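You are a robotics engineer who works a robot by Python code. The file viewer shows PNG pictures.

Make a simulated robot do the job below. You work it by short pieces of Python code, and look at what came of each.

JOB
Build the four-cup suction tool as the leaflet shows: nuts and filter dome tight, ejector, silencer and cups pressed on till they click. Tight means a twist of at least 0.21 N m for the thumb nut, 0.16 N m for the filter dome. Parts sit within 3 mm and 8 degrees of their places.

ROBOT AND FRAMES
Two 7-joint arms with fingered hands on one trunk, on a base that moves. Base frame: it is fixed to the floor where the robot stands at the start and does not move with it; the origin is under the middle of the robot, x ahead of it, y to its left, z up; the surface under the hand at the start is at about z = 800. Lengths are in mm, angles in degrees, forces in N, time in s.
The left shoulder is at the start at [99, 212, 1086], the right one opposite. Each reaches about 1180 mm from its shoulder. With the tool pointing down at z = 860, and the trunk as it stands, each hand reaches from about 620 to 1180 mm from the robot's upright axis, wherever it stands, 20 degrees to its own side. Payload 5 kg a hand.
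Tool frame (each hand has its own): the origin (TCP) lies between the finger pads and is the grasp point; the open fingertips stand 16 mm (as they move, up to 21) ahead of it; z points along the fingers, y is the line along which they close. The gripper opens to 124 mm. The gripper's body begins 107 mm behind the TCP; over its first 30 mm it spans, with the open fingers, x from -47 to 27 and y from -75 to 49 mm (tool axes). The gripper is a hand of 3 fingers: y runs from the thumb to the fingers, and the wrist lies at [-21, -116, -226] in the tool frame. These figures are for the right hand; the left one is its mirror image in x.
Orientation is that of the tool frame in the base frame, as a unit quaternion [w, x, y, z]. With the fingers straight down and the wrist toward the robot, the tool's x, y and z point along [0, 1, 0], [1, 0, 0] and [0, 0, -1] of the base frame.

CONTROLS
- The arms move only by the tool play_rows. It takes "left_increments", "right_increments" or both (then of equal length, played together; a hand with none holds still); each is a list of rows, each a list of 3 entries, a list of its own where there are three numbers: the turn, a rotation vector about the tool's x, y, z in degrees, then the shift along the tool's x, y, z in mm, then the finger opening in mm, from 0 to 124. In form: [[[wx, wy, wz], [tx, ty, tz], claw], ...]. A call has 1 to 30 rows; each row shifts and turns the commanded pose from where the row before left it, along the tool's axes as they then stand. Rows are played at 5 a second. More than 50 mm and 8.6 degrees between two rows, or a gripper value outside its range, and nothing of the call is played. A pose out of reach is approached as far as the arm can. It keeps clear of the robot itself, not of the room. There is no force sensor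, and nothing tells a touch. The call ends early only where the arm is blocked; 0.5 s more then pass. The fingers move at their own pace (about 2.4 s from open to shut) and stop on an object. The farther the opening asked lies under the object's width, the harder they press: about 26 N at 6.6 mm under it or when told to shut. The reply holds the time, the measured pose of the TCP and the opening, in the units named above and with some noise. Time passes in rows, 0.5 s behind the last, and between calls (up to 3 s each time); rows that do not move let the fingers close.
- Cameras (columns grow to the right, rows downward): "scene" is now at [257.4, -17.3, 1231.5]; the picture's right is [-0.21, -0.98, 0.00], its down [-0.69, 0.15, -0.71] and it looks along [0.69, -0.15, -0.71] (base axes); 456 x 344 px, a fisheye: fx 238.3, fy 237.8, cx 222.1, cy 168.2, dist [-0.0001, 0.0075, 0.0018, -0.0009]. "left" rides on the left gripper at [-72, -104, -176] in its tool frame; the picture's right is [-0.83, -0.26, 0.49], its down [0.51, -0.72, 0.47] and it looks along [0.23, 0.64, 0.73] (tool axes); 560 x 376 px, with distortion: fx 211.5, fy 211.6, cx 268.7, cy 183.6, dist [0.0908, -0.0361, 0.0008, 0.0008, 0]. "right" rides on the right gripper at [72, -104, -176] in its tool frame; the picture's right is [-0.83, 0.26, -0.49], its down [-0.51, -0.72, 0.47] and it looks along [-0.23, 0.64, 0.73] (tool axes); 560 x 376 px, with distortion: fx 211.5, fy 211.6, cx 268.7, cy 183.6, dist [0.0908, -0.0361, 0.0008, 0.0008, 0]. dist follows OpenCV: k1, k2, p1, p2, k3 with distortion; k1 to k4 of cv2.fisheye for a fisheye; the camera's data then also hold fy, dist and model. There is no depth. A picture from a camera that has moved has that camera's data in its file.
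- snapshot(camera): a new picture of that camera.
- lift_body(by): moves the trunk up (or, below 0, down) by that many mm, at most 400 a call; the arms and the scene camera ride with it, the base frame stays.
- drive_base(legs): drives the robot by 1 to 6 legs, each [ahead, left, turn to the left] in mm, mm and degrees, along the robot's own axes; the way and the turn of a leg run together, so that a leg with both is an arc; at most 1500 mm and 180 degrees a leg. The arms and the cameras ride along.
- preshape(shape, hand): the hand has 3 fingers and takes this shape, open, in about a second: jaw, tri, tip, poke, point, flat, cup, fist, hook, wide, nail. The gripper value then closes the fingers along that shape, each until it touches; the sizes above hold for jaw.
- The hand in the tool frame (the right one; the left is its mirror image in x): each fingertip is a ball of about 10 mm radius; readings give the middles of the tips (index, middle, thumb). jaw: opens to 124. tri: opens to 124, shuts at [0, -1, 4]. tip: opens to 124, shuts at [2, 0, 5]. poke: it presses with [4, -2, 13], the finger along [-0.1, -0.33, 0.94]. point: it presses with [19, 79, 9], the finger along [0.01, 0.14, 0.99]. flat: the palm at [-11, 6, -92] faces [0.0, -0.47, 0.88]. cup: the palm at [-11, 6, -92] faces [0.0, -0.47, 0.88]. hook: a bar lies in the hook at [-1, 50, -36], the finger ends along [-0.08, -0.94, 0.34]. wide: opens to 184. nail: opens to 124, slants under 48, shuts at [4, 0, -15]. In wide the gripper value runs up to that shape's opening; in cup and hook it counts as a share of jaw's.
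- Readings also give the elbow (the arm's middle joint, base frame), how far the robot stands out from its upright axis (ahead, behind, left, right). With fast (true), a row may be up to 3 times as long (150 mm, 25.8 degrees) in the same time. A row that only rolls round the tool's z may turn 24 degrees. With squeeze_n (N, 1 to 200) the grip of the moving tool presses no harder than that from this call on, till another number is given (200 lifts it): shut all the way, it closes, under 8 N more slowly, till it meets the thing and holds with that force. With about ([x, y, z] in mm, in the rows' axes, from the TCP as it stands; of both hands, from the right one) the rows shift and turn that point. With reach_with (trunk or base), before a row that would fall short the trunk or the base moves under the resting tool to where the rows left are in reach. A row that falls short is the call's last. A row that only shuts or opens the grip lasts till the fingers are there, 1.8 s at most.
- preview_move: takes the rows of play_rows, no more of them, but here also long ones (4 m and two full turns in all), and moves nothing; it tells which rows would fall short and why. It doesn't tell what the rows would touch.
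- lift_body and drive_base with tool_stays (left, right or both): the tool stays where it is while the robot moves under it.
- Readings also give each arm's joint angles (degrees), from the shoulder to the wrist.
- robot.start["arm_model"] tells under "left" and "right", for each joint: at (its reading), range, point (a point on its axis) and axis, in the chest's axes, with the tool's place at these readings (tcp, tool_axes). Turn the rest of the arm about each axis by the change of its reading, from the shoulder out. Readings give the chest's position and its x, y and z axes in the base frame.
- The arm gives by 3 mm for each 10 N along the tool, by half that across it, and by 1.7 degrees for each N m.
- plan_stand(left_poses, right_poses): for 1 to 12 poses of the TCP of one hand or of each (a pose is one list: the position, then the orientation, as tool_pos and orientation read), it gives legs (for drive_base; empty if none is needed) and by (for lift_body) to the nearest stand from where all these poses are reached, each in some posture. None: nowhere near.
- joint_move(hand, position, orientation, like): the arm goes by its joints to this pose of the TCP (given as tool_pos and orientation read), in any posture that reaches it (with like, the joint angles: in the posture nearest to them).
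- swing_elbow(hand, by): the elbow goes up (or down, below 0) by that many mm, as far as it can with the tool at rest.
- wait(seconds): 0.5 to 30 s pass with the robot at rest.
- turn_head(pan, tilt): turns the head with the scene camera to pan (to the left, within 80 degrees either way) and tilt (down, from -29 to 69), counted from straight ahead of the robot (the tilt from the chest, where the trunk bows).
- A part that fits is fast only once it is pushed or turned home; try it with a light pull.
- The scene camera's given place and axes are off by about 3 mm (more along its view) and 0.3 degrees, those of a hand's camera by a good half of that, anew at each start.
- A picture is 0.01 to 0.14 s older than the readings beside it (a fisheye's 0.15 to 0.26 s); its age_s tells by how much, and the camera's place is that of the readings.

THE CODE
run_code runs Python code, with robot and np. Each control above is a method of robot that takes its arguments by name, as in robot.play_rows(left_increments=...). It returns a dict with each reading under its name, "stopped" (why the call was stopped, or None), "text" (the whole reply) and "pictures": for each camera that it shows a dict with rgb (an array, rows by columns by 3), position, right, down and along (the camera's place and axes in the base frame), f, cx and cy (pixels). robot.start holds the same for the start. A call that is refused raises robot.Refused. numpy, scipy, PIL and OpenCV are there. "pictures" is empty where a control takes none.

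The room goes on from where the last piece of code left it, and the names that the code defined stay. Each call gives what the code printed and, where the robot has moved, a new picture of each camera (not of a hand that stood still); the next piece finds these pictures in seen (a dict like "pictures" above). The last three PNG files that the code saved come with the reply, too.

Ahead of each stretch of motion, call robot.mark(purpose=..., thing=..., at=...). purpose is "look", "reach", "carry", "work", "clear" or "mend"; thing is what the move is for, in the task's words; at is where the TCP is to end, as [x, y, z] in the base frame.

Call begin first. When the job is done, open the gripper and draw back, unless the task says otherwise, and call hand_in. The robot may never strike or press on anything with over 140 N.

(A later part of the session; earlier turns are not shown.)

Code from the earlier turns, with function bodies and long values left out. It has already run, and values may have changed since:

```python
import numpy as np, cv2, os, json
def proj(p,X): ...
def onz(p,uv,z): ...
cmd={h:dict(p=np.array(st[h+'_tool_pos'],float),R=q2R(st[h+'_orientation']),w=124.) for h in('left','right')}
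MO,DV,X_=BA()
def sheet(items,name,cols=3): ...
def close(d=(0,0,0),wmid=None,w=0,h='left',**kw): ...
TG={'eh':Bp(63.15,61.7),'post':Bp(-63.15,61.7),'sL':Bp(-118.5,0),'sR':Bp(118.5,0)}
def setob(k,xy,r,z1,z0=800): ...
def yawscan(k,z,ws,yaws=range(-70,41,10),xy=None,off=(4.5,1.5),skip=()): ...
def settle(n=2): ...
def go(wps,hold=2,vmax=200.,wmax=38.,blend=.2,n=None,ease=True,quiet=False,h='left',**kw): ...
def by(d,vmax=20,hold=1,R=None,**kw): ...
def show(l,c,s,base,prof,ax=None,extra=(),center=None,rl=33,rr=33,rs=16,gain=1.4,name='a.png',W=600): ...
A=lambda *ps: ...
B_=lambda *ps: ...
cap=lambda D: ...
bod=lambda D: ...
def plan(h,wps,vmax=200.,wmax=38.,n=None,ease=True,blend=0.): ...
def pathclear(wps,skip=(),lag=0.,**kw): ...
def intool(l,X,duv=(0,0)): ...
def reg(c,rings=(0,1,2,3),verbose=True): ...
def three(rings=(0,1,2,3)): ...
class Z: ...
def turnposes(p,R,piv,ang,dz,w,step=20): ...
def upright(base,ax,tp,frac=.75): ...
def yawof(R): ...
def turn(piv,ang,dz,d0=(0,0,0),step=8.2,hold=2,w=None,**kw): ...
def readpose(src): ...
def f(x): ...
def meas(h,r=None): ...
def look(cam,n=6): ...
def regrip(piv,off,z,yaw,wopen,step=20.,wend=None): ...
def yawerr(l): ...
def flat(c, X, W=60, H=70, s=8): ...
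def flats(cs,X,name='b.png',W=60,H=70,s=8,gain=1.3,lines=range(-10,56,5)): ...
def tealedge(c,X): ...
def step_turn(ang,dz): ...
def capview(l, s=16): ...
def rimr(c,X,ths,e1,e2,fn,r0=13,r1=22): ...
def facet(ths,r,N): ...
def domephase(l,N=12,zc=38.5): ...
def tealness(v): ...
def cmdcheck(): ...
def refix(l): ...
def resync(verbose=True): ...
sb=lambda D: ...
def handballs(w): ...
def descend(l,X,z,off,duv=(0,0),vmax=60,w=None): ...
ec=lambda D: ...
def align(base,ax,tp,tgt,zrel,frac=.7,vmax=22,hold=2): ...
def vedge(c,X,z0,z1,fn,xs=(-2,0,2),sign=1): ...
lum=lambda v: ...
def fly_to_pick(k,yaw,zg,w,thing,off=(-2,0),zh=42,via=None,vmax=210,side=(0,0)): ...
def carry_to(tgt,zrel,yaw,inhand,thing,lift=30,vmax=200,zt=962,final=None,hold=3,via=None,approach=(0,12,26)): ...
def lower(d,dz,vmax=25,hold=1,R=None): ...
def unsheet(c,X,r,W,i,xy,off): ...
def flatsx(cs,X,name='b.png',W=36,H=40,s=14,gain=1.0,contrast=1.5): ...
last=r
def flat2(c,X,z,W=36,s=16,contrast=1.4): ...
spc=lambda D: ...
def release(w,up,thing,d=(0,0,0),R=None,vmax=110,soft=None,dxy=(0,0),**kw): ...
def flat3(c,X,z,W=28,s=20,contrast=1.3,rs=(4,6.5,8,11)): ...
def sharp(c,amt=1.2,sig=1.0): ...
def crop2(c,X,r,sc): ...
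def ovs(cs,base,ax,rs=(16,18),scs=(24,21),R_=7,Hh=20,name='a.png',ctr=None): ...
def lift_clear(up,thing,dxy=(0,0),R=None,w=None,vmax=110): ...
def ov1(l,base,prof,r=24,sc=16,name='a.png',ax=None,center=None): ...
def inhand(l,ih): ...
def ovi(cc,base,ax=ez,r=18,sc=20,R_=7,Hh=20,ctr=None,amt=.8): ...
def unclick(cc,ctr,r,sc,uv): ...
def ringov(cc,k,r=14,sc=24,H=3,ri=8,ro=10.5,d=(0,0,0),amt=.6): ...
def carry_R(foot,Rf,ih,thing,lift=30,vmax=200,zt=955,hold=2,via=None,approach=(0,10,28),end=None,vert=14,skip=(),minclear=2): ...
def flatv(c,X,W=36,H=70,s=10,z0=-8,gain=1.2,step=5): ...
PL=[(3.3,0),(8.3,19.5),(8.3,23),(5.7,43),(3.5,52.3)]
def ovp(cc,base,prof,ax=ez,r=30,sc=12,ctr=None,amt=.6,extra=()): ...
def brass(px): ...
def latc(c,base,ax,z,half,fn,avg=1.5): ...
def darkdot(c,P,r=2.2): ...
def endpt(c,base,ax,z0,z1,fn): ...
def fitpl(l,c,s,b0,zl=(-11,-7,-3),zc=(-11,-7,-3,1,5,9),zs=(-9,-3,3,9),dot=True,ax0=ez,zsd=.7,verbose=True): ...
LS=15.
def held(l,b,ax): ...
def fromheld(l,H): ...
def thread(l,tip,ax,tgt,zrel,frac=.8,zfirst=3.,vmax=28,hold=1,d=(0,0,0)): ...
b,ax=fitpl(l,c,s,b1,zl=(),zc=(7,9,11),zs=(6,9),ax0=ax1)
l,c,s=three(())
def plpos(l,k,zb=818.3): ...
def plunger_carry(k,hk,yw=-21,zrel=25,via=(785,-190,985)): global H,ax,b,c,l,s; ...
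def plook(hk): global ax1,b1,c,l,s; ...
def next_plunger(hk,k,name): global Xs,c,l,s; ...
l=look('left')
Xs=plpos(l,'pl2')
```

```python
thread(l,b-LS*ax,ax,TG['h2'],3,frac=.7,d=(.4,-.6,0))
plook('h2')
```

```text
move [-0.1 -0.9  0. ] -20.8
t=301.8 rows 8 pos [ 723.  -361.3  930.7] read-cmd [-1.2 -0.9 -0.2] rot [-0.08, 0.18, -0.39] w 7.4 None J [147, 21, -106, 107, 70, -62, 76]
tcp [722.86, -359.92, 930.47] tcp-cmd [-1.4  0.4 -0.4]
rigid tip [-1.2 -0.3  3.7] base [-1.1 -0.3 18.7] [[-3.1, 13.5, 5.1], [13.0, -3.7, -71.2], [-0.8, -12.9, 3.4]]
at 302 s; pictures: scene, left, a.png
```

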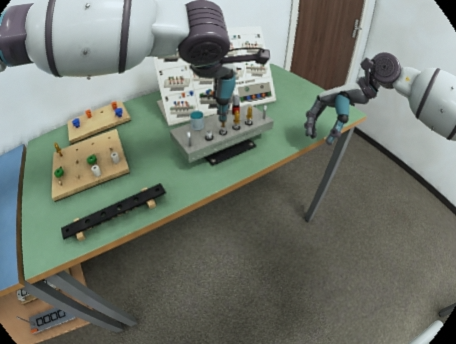

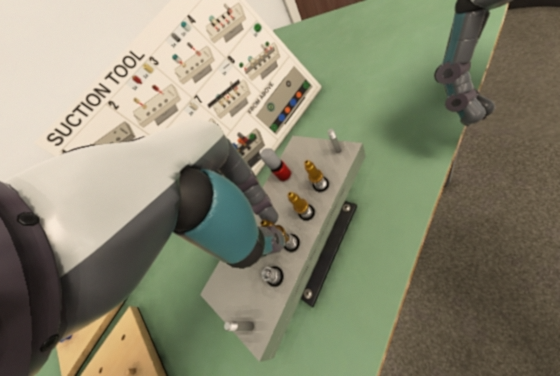

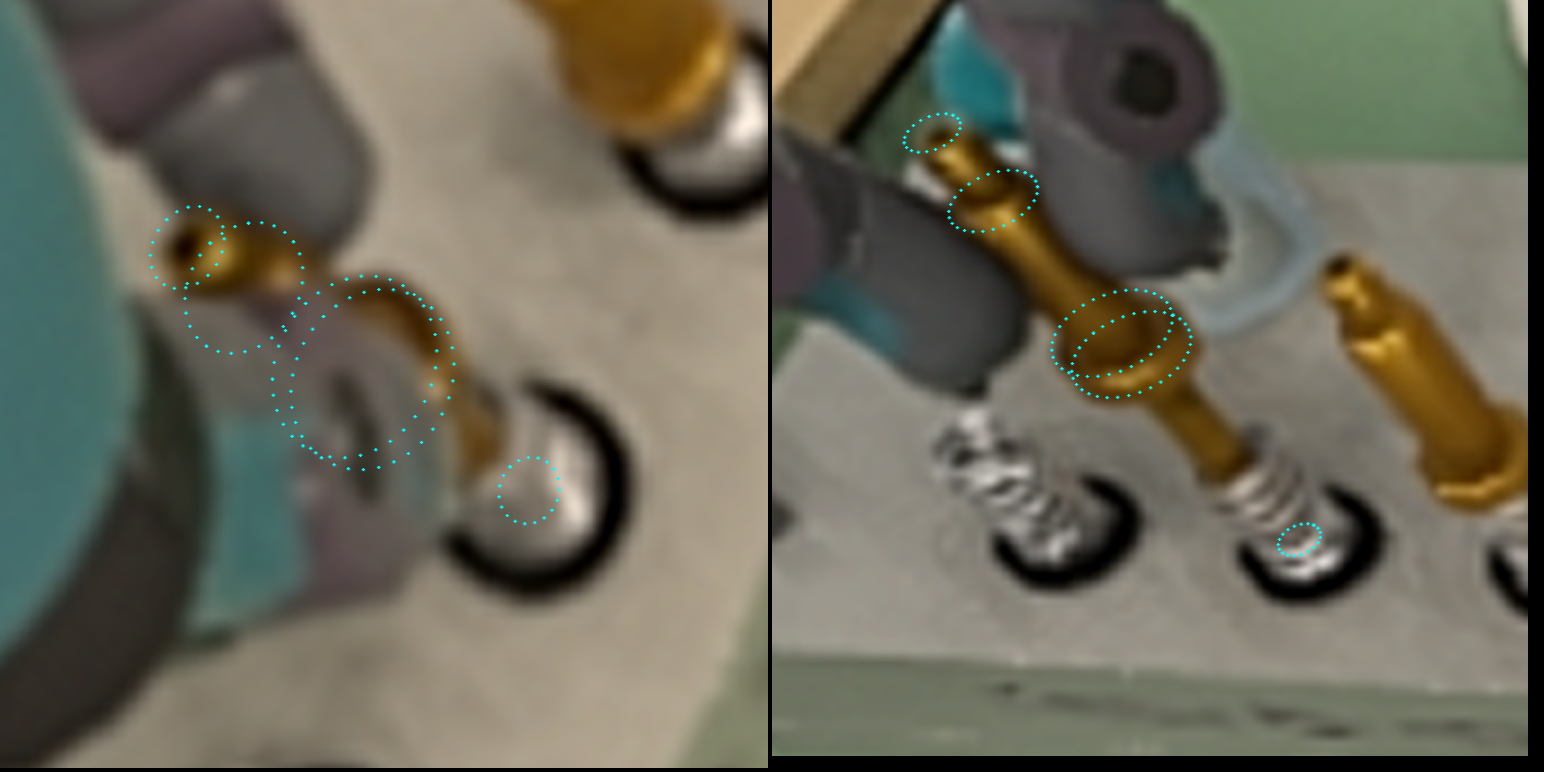

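```python
p=cmd['left']['p'].copy();d=np.array([1.1,.2,0])
go([(p+d+[0,0,-1.2],None,None,6),(p+d+[0,0,-7],None,None,12)],blend=.03,hold=1)
plook('h2')
```

```text
t=303.4 rows 7 pos [ 725.1 -360.3  924.1] read-cmd [-0.2 -0.1  0.2] rot [-0.08, 0.18, -0.39] w 7.6 None J [147, 21, -107, 106, 69, -61, 76]
tcp [725.15, -360.33, 923.97] tcp-cmd [-0.2 -0.2  0.1]
rigid tip [ 1.2 -0.6 -2.8] base [ 1.2 -0.7 12.2] [[-3.1, 13.5, 5.1], [13.0, -3.7, -71.2], [-2.8, -13.1, 2.4]]
at 303 s; pictures: scene, left, a.png
```

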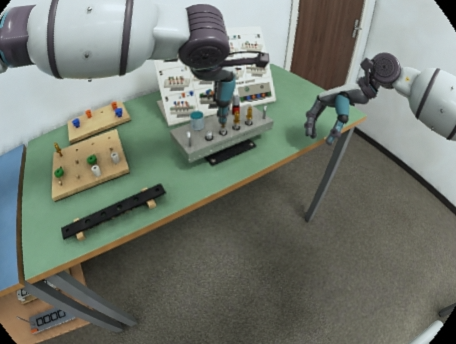

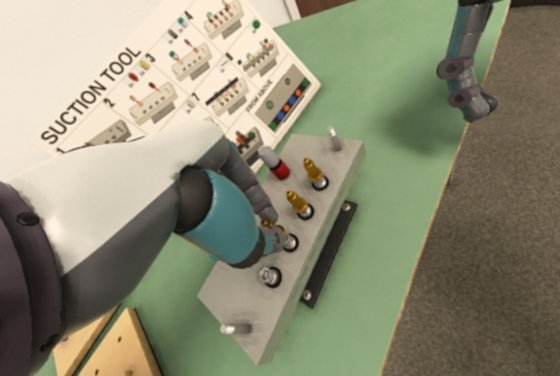

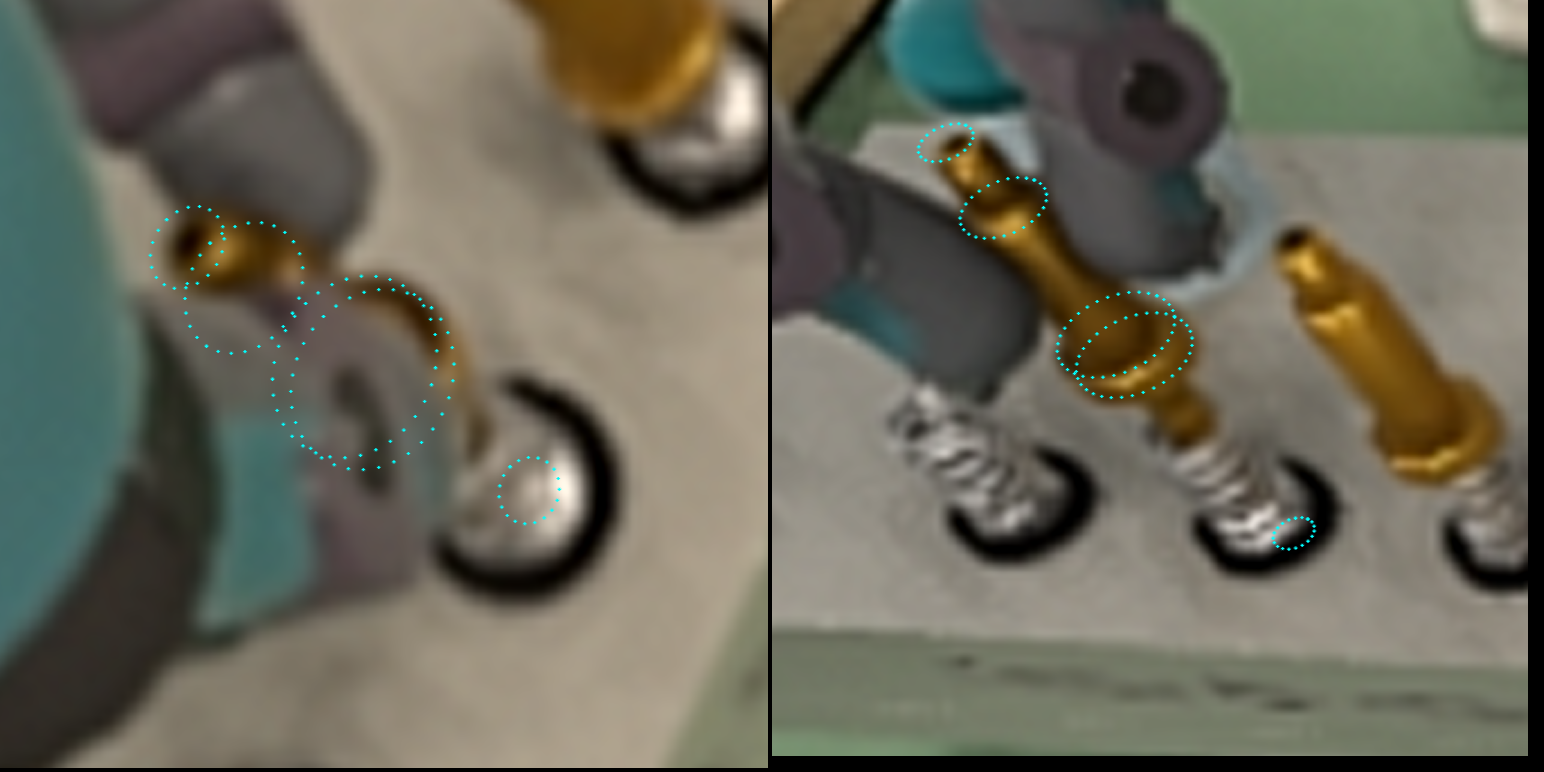

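```python
by((-.5,.4,-11.3),vmax=18,hold=1)
plook('h2')
```

```text
t=304.8 rows 7 pos [ 724.7 -359.8  912.8] read-cmd [-0.1 -0.   0.2] rot [-0.08, 0.18, -0.39] w 7.9 None J [146, 21, -108, 107, 68, -61, 77]
tcp [724.0, -359.11, 913.6] tcp-cmd [-0.8  0.6  1. ]
rigid tip [  0.    0.6 -13.2] base [0.1 0.5 1.8] [[-3.2, 11.9, 5.3], [13.0, -3.7, -71.2], [-1.6, -13.6, 2.8]]
at 305 s; pictures: scene, left, a.png
```

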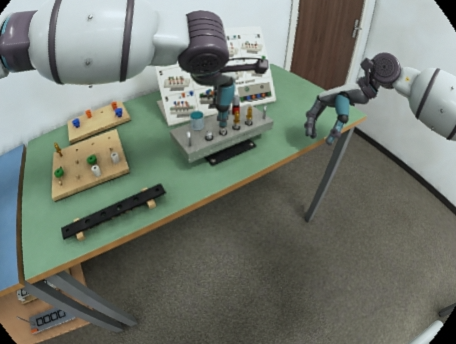

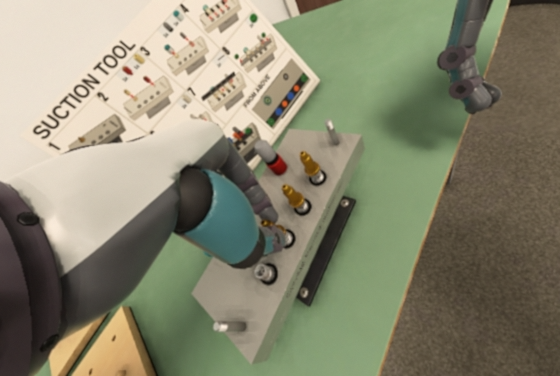

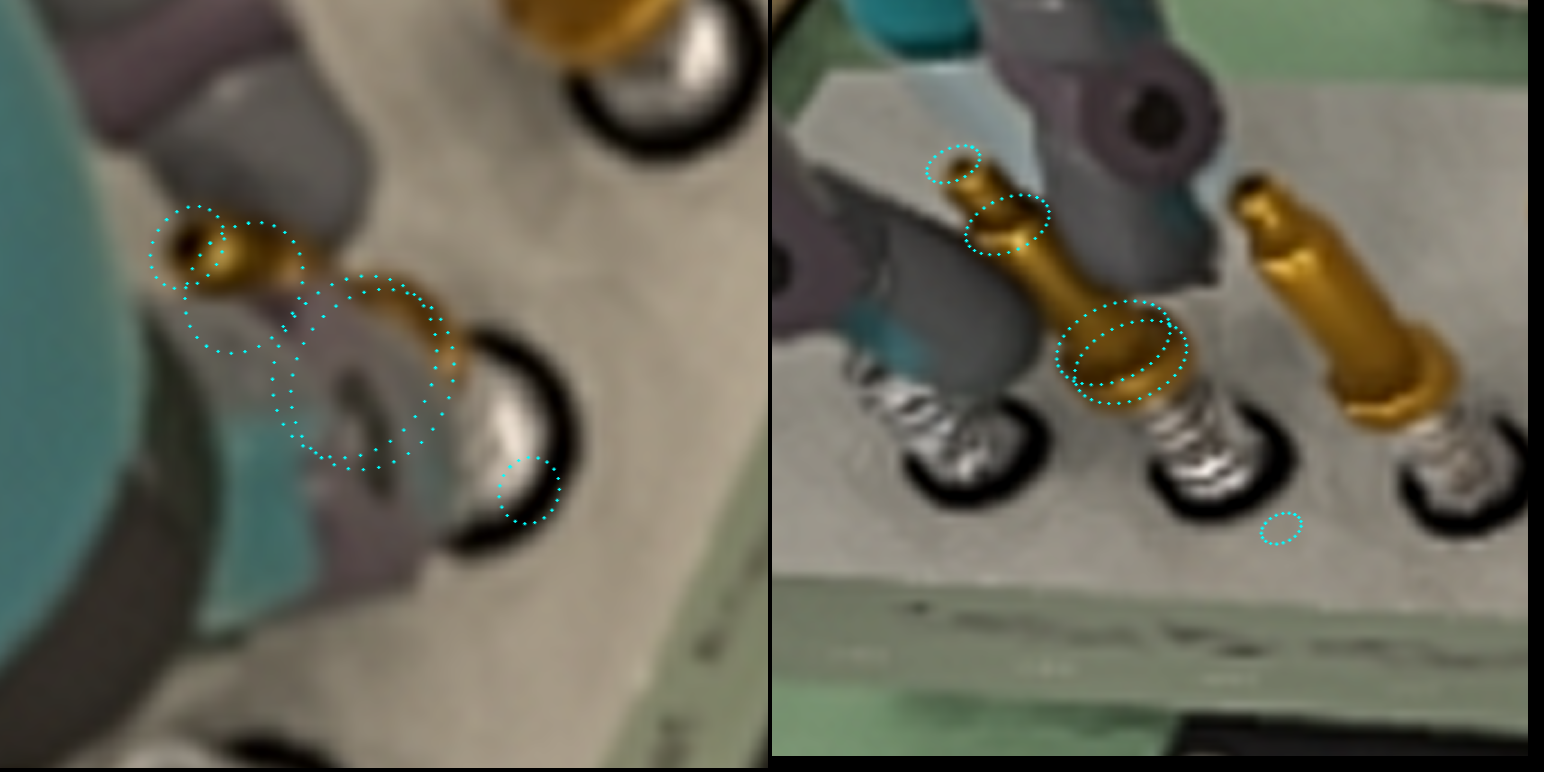

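```python
next_plunger('h2','pl1','plunger in the second hole')
```

```text
released t 307.4 [ 725.9 -357.2  953.1] 22.3 None
tcp [725.48, -356.2, 952.52] tcp-cmd [ 0.3  1.5 -0.3]
path clearance (14.5, 'pl1', [805.0, 139.0, 896.0])
t=311.0 rows 17 pos [804.5 139.3 896.5] read-cmd [-0.9  0.3  0.5] rot [-0.07, 0.09, 0.05] w 23.3 None J [144, 64, -110, 97, 89, -49, 14]
[802.8 138.8 855. ] [804.5 139.4 896.9] [-1.  -1.4 41.9]
at 311 s; pictures: scene, left, a.png
```

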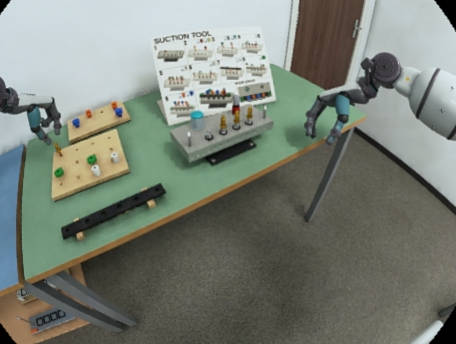

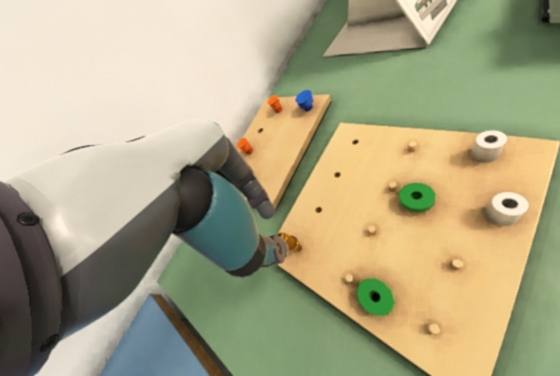

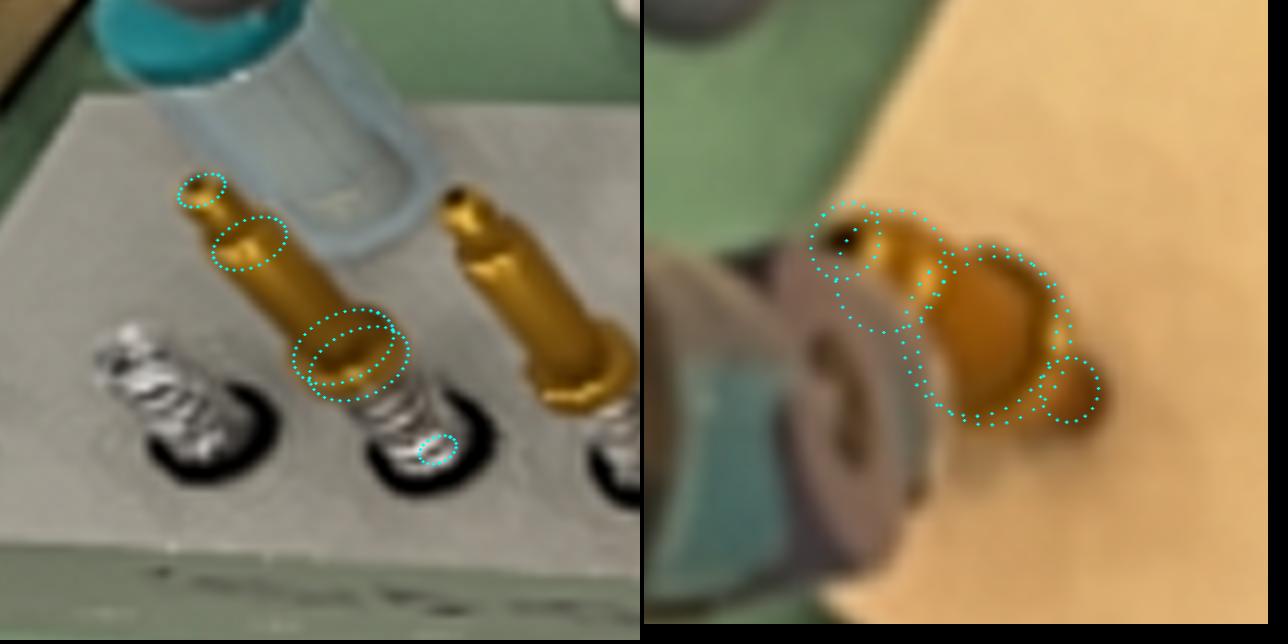

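```python
descend(l,Xs,861.,(-1,0),w=21)
l=look('left');Xs=plpos(l,'pl1',817.8);print(l['tp'][0],intool(l,Xs))
sheet([ovp(l,np.r_[Xs[:2],817.8],PL,r=26,sc=12)],'a.png',1)
```

```text
part in tool [-1.  -1.4 41.9] shift [-1.3  0.4  0. ] -35.9
t=312.3 rows 6 pos [804.1 139.5 859.6] read-cmd [ 0.   0.  -0.5] rot [-0.07, 0.09, 0.05] w 21.0 None J [142, 64, -112, 97, 87, -46, 15]
[803.6 140.2 859.8] [-0.4 -1.5  4.8]
at 312 s; pictures: scene, left, a.png
```

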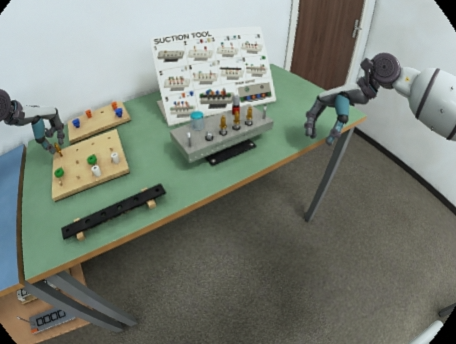

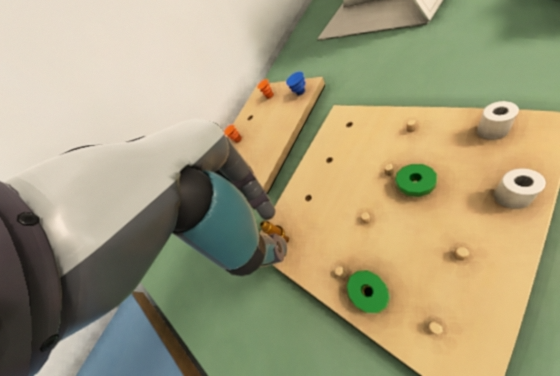

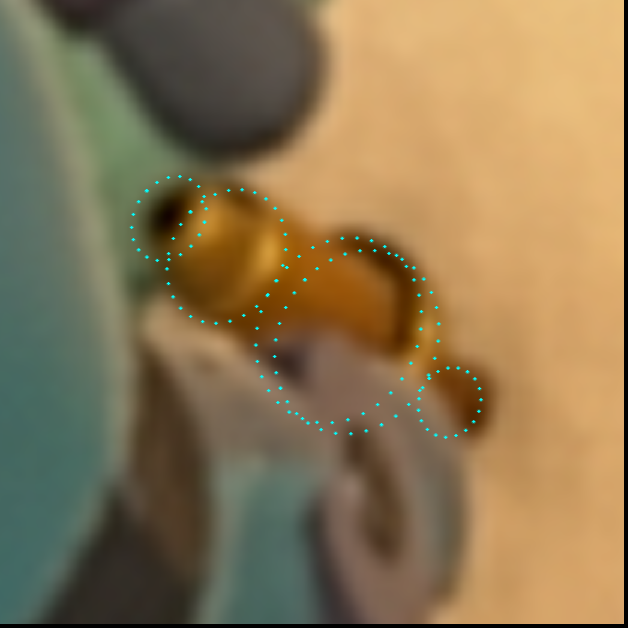

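```python
R=cmd['left']['R']
close(d=R@np.array([.3,-1.1,-1.]),wmid=18,squeeze_n=13)
assert 5<last['left_width']<13
plunger_carry('pl1','h1',yw=-21,via=(750,-130,985))
```

```text
t=313.9 closed pos [803.8 140.1 861.5] bias [ 0.7 -0.   0.4] w 10.9 tips [[-4.2, 12.0, 4.7], [13.2, -4.1, -63.0], [-0.5, -15.0, 3.5]] None
path clearance (27.1, 'h2', [710.0, -321.0, 952.0])
t=318.0 rows 20 pos [ 709.2 -320.9  951.9] read-cmd [-1.  -0.1  0.2] rot [0.03, 0.16, 0.06] w 8.0 None J [150, 26, -107, 110, 73, -61, 70]
tcp [709.32, -320.84, 951.89] tcp-cmd [-0.9 -0.1  0.2]
res [-0.1, -0.2, 0.2, -0.0, -0.1, -0.0, 0.0, 0.0, 0.1, 0.3, 0.1, -0.0, -0.0, 0.0, 0.0]
widths [np.float64(6.2), np.float64(6.2), np.float64(6.2), np.float64(6.6), np.float64(6.6), np.float64(6.6), np.float64(6.7), np.float64(6.9), np.float64(7.2), np.float64(8.7), np.float64(9.0), np.float64(9.0), np.float64(9.2)]
tilt [ 2.3 -1.1] sd [0.2 0.2 0.7 0.7 0.3]
end [np.float64(-16.5), np.float64(-15.9), np.float64(-15.7)] tip [-1.5 -0.  25.2] H [-0.9 -0.8 43.2]
at 318 s; pictures: scene, left, a.png
```

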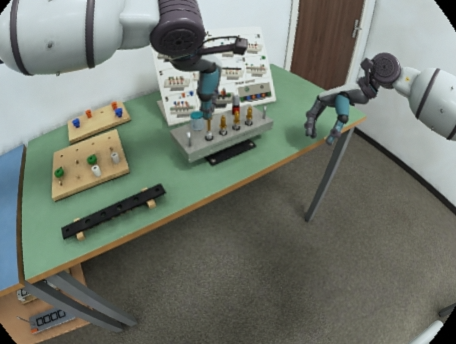

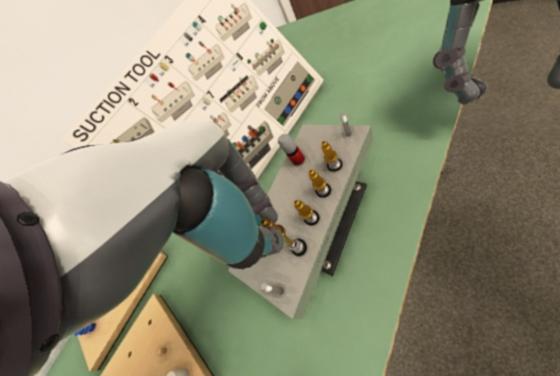

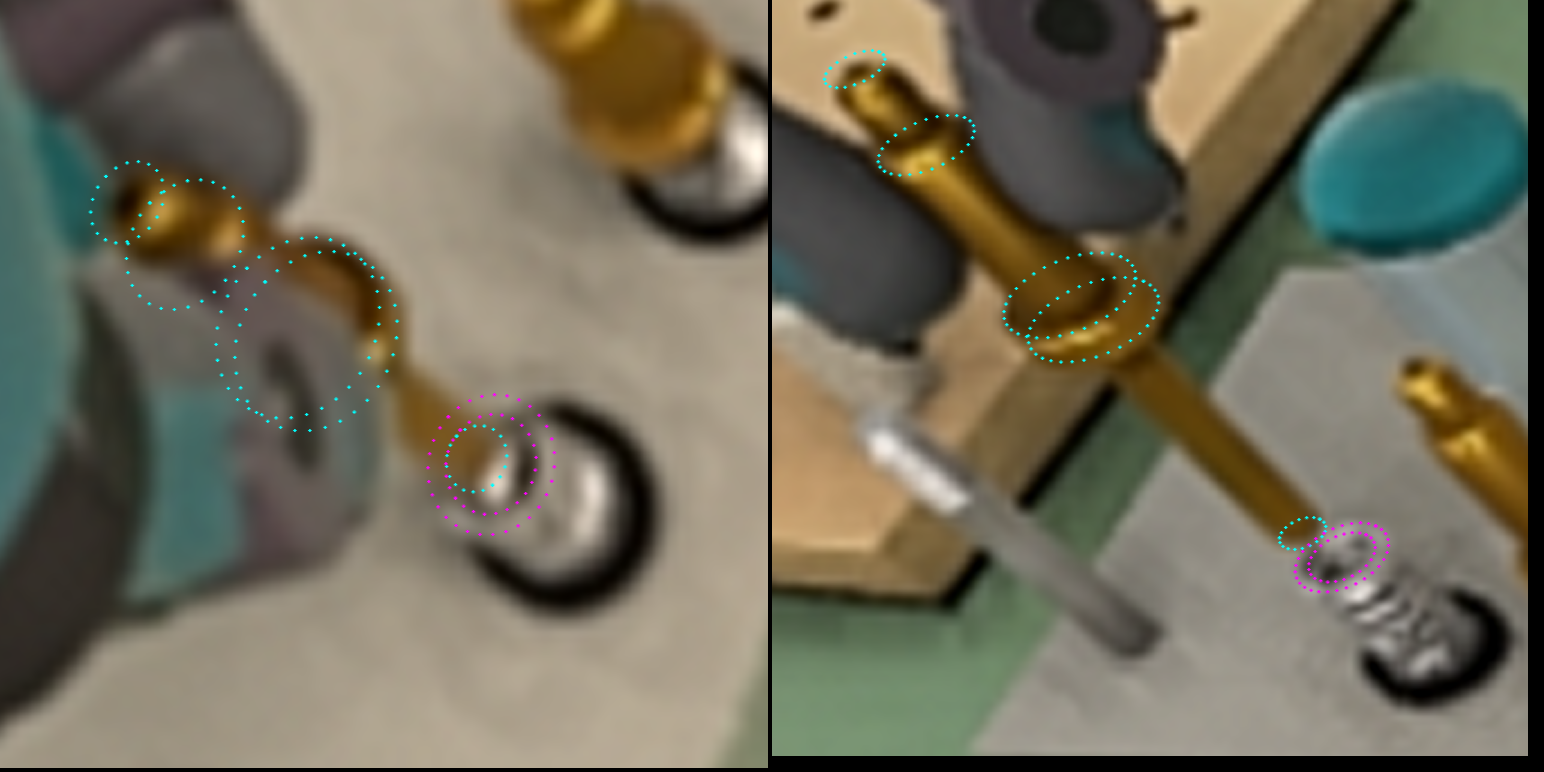

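```python
thread(l,b-LS*ax,ax,TG['h1'],3,frac=.7,d=(.1,-.4,0))
plook('h1')
```

```text
move [ 1.6 -0.4  0. ] -22.2
t=319.7 rows 8 pos [ 710.4 -322.5  930.1] read-cmd [ 0.3 -2.1  0.6] rot [-0.24, 0.08, 0.22] w 8.0 None J [148, 27, -107, 112, 68, -60, 74]
tcp [709.98, -321.13, 930.11] tcp-cmd [-0.1 -0.8  0.6]
rigid tip [ 0.9 -1.4  3.4] base [ 1.1 -1.4 18.4] [[-3.0, 13.1, 5.1], [13.3, -1.8, -71.2], [-0.5, -15.0, 3.5]]
at 320 s; pictures: scene, left, a.png
```

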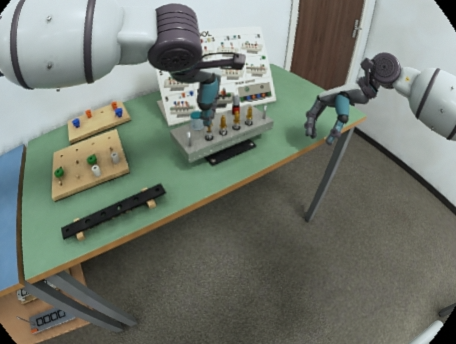

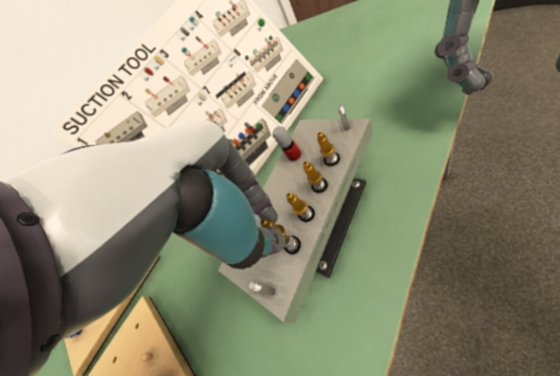

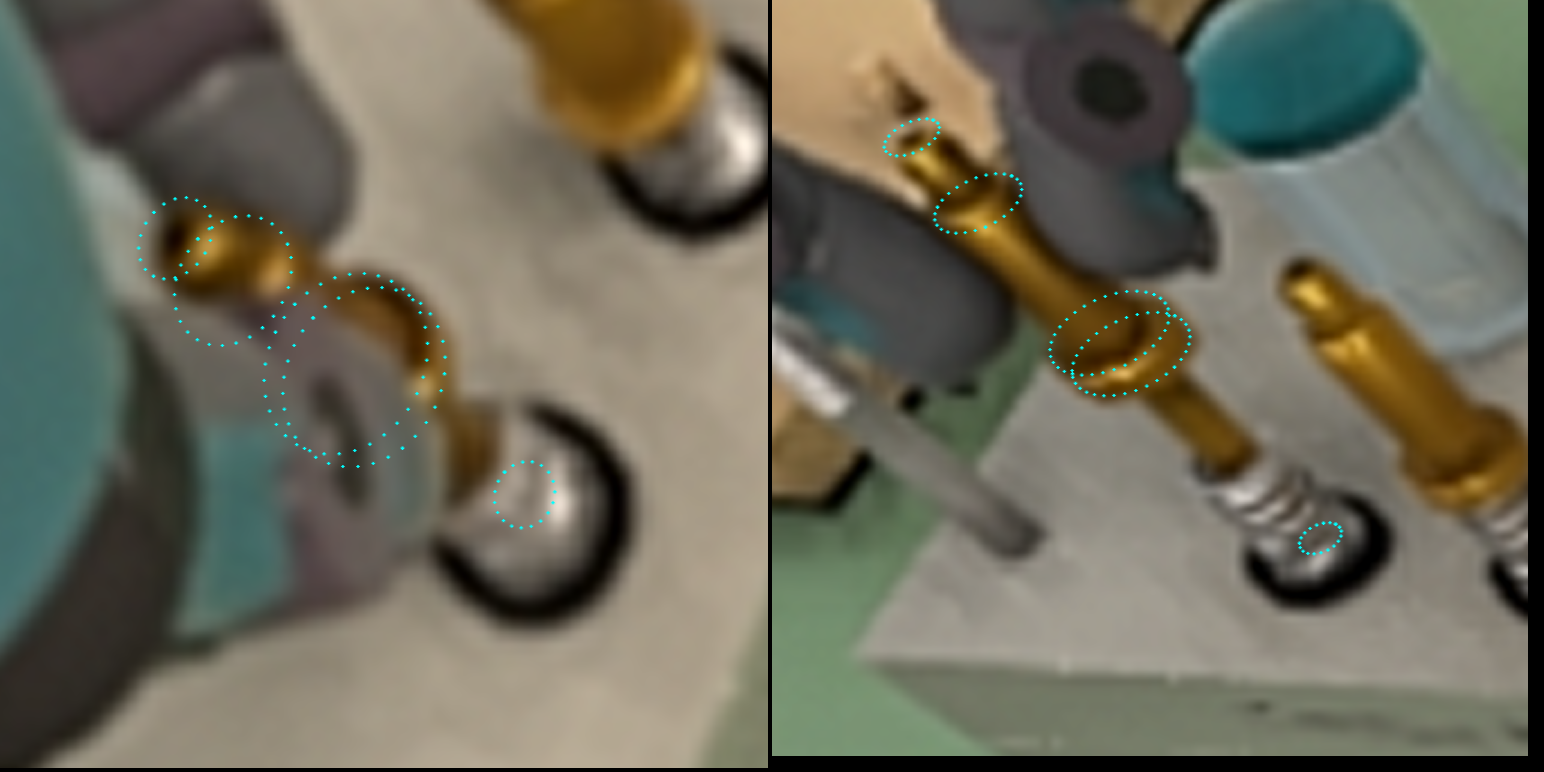

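```python
p=cmd['left']['p'].copy();d=np.array([-.55,.9,0])
go([(p+d+[0,0,-1.2],None,None,6),(p+d+[0,0,-7],None,None,12)],blend=.03,hold=1)
plook('h1')
```

```text
t=321.2 rows 7 pos [ 710.  -319.1  923.6] read-cmd [0.4 0.4 1.1] rot [-0.24, 0.08, 0.22] w 8.0 None J [148, 27, -108, 112, 68, -59, 74]
tcp [709.31, -319.27, 923.05] tcp-cmd [-0.2  0.2  0.5]
rigid tip [ 0.2  0.5 -3.7] base [ 0.4  0.4 11.3] [[-3.0, 13.1, 5.1], [13.3, -1.8, -71.2], [-0.5, -15.0, 3.5]]
at 321 s; pictures: scene, left, a.png
```

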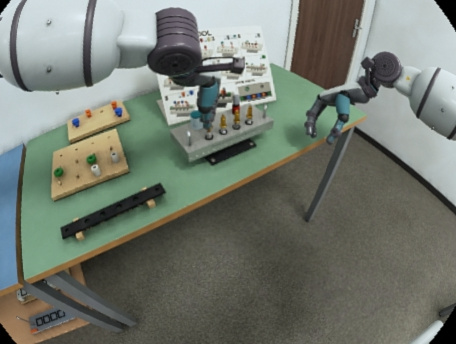

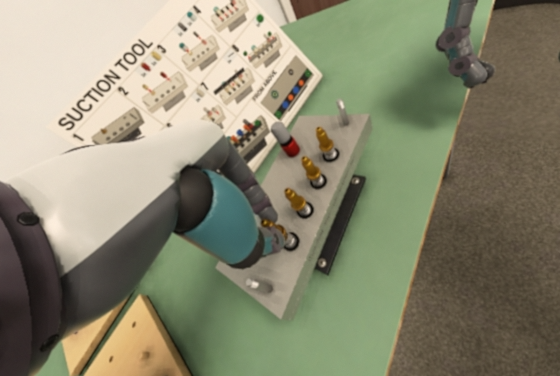

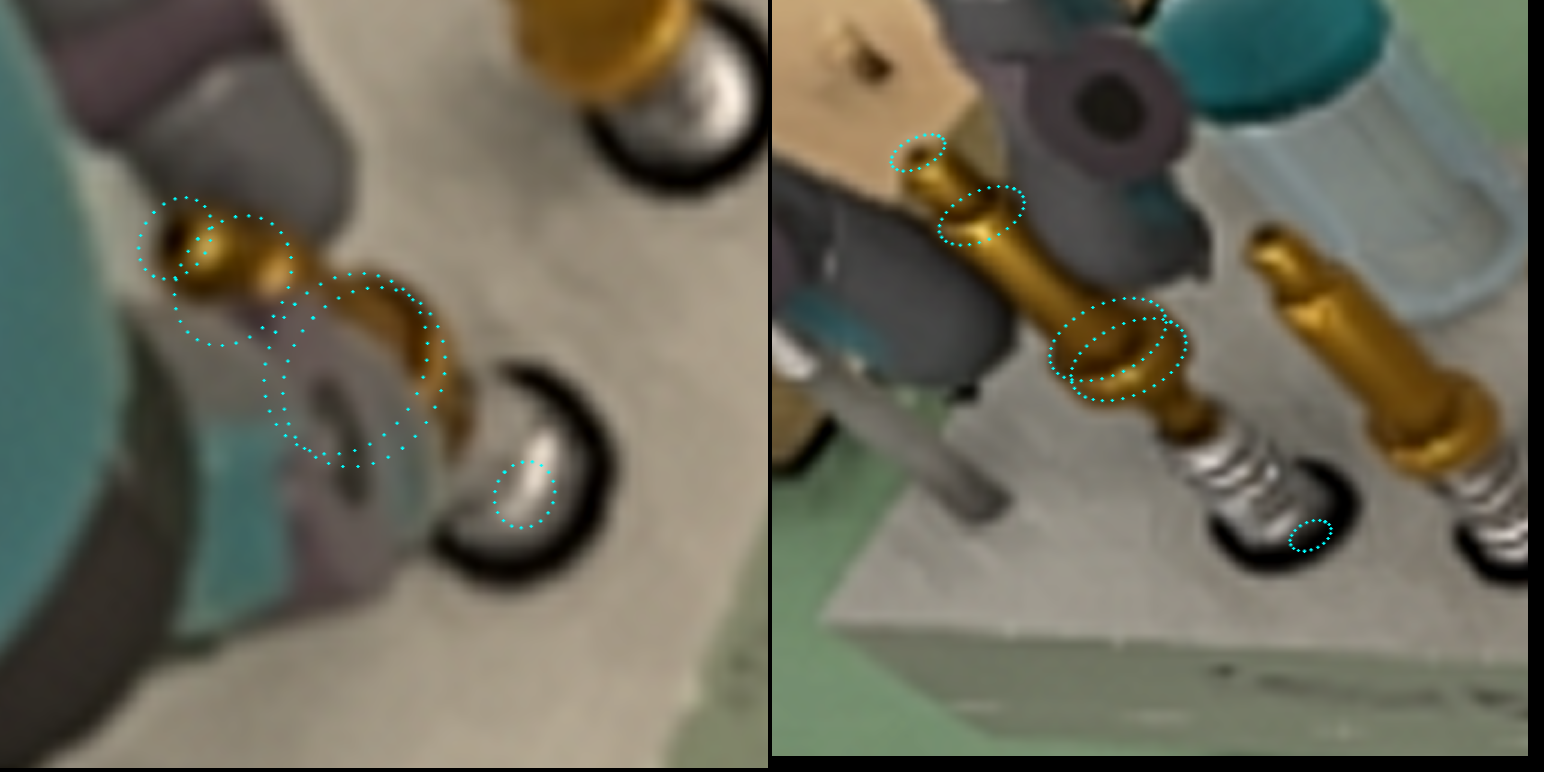

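```python
by((0,-.1,-10.4),vmax=18,hold=1)
plook('h1')
setob('h1',TG['h1'],6.5,921)
SHAPE='jaw'
for k in('spc1','spc2'): yawscan(k,842,(36,),yaws=range(-70,31,10),off=(4.5,-.5))
for k in('sL','sR'): yawscan(k,892.5,(34,),yaws=range(-50,41,10),xy=TG[k],off=(4.5,-.5))
SHAPE='tip'
```

```text
t=322.5 rows 6 pos [ 709.  -319.   912.9] read-cmd [-0.6  0.6  0.8] rot [-0.24, 0.08, 0.22] w 8.0 None J [148, 27, -109, 113, 66, -59, 75]
tcp [708.16, -319.12, 913.32] tcp-cmd [-1.4  0.4  1.2]
rigid tip [ -1.    0.6 -13.4] base [-0.8  0.6  1.6] [[-3.0, 13.1, 5.1], [13.3, -1.8, -71.2], [-0.5, -15.0, 3.5]]
spc1 [(-70, 1.5, 'spc2'), (-60, 1.8, 'spc2'), (-50, 4.7, 'spc2'), (-40, 1.4, 'spc2'), (-30, 1.3, 'spc2'), (-20, 4.2, 'spc2'), (-10, 2.7, 'nutR'), (0, 0.5, 'nutR'), (10, 0.1, 'nutR'), (20, 1.4, 'nutR'), (30, 2.2, 'nutR')]
spc2 [(-70, 11.0, 'spc1'), (-60, 9.8, 'spc1'), (-50, 10.5, 'spc1'), (-40, 13.0, 'spc1'), (-30, 17.0, 'spc1'), (-20, 21.4, 'pg_b'), (-10, 17.7, 'pg_b'), (0, 15.4, 'pg_b'), (10, 15.0, 'pg_b'), (20, 16.7, 'pg_b'), (30, 16.0, 'pg_b')]
sL [(-50, -12.1, 'h1'), (-40, -3.9, 'h1'), (-30, 2.9, 'domeB'), (-20, 5.2, 'domeB'), (-10, 2.6, 'domeB'), (0, 3.6, 'domeB'), (10, 8.0, 'domeB'), (20, 14.9, 'domeB'), (30, 23.0, 'domeB'), (40, 31.4, 'domeB')]
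sR [(-50, 6.8, 'h4'), (-40, 13.4, 'h4'), (-30, 20.4, 'h4'), (-20, 27.2, 'h4'), (-10, 33.7, 'h4'), (0, 39.6, 'h4'), (10, 32.6, 'ejB'), (20, 22.4, 'ejB'), (30, 12.8, 'ejB'), (40, 5.1, 'ejB')]
at 323 s; pictures: scene, left, a.png
```

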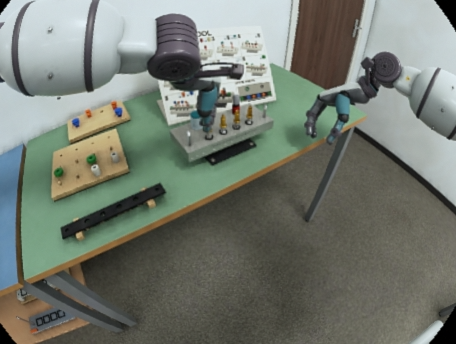

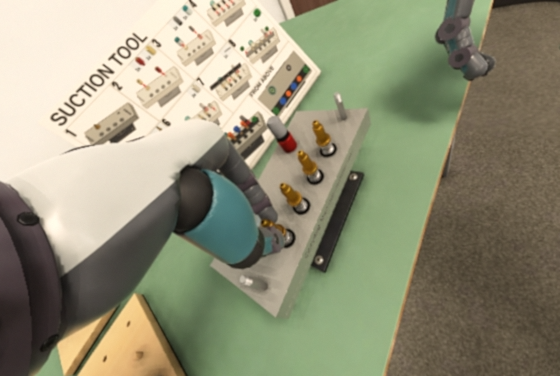

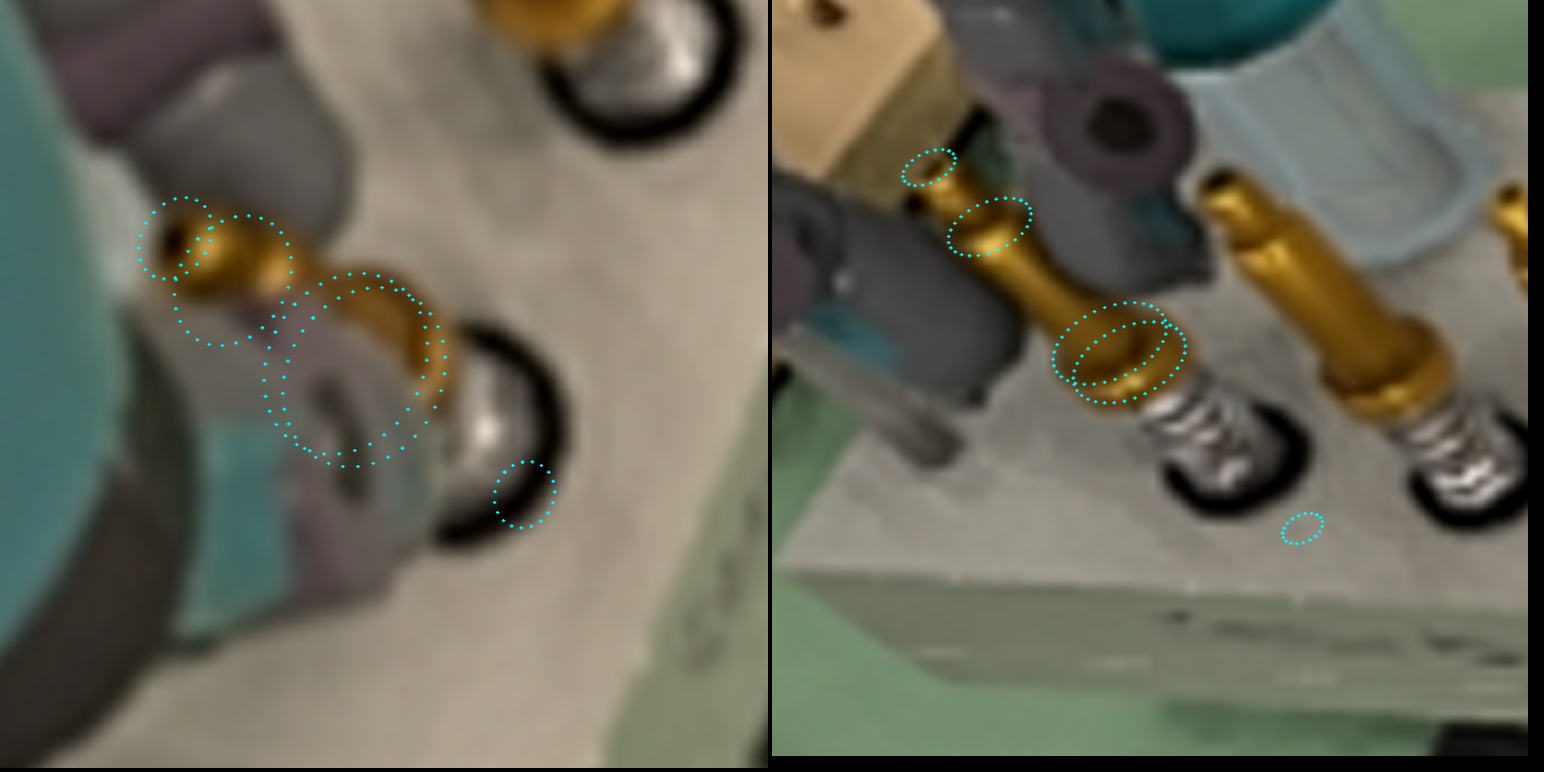

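```python
release(22,46,'plunger in the first hole',soft=[13],dxy=(0,3))
robot.mark(purpose='reach',thing='white spacer',at=[728,-66,842])
last=robot.preshape(shape='jaw',hand='left');cmd['left']['w']=124.;SHAPE='jaw';resync()
fly_to_pick('spc2',-20,842.5,40,'white spacer',off=(4.5,-.5),via=(720,-190,955),zh=36)
l=look('left')
SPC=[(11,0),(11,24.3),(5,24.3)]
print(l['tp'][0],intool(l,np.r_[X_['spc2'][:2],842]),last['left_width'])
sheet([ovp(l,np.r_[X_['spc2'][:2],818],SPC,r=26,sc=14)],'a.png',1)
```

```text
released t 325.2 [ 711.1 -316.1  959.5] 22.0 None
resync [0.3 0.  0.2] spread [[-0.1, -0.1, -0.5], [-0.1, -0.5, -0.2], [0.2, 0.6, 0.7]] rot [-0.23, 0.08, 0.06]
path clearance (26.2, 'spc2', [733.0, -69.0, 878.0])
t=328.6 rows 11 pos [732.6 -67.6 879.1] read-cmd [0.1 1.2 0.9] rot [-0.13, 0.19, -0.36] w 39.8 None J [147, 54, -114, 115, 70, -51, 50]
[732.7 -67.2 879.5] [ 3.3 -1.2 37.5] 39.8
at 329 s; pictures: scene, left, a.png
```

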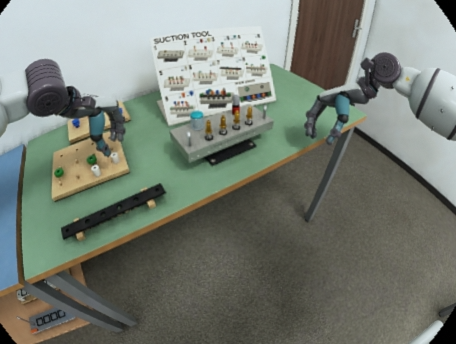

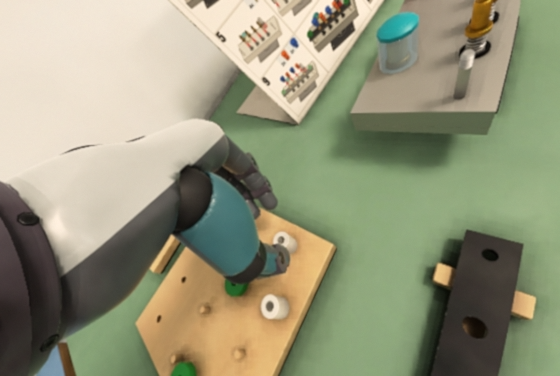

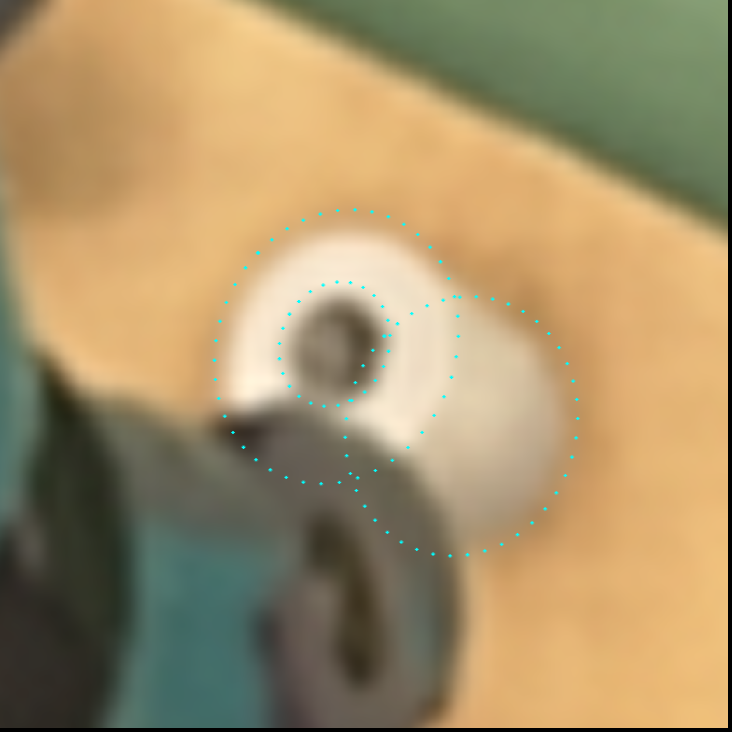

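```python
SPC=[(10,0),(10,24),(4.3,24)]
Xs=onz(l,proj(l,np.r_[X_['spc2'][:2],842.3])+[.3,.6],842);print(Xs)
descend(l,Xs,840.5,(4.8,-.7),w=32)
l=look('left');print(l['tp'][0],intool(l,Xs),last['left_fingertips'])
sheet([ovp(l,np.r_[Xs[:2],818],SPC,r=30,sc=12)],'a.png',1)
```

```text
[731.9 -63.6 842. ]
part in tool [ 3.2 -1.9 37.5] shift [-1.6 -1.1  0. ] -39.0
t=330.4 rows 7 pos [731.1 -68.2 838.7] read-cmd [ 0.2  1.6 -0.5] rot [-0.13, 0.19, -0.36] w 28.6 None J [143, 53, -115, 115, 66, -49, 52]
[731.2 -68.8 839.2] [ 5.1 -1.1 -2.8] [[-8.5, 25.2, 4.4], [15.3, 24.3, 5.0], [0.4, -24.9, 3.5]]
at 330 s; pictures: scene, left, a.png
```

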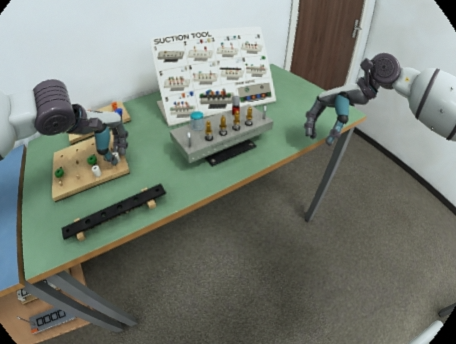

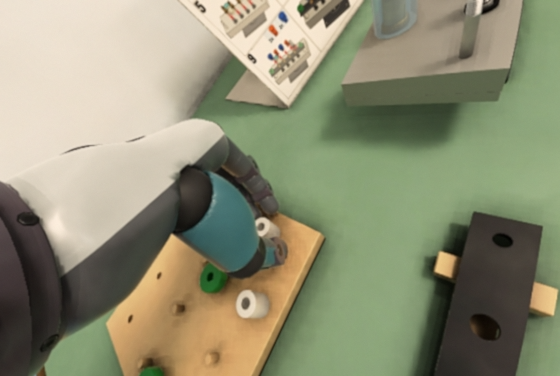

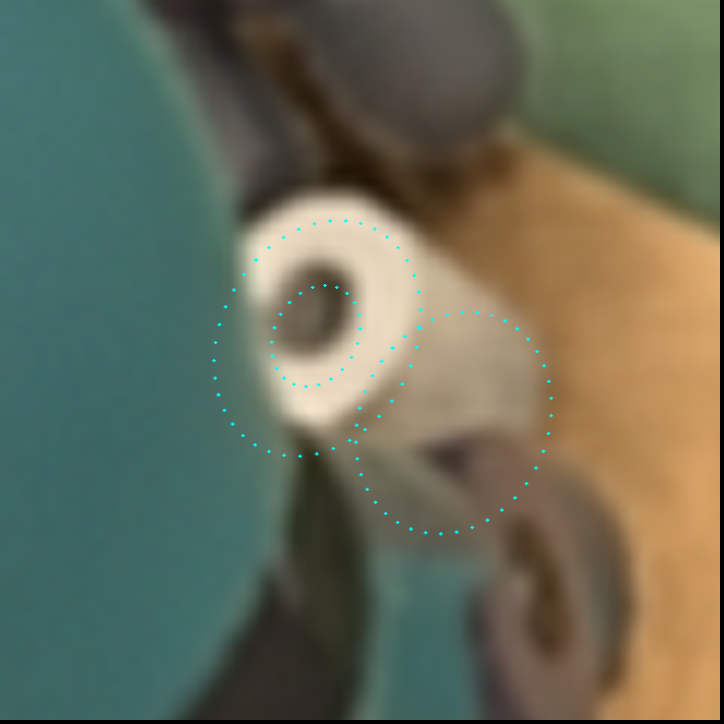

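```python
R=cmd['left']['R']
close(d=R@np.array([.8,0,-1.2]),wmid=26,squeeze_n=12)
l=look('left');print(l['tp'][0],intool(l,Xs))
sheet([ovp(l,np.r_[Xs[:2],818],SPC,r=30,sc=12)],'a.png',1)
```

```text
t=331.9 closed pos [732.1 -68.5 840.7] bias [0.9 0.6 0.3] w 8.8 tips [[-8.4, 11.0, 4.1], [16.0, 16.2, 4.7], [0.1, -18.9, 3.9]] None
[731.9 -67.3 840.3] [ 3.5 -1.3 -1.7]
at 332 s; pictures: scene, left, a.png
```

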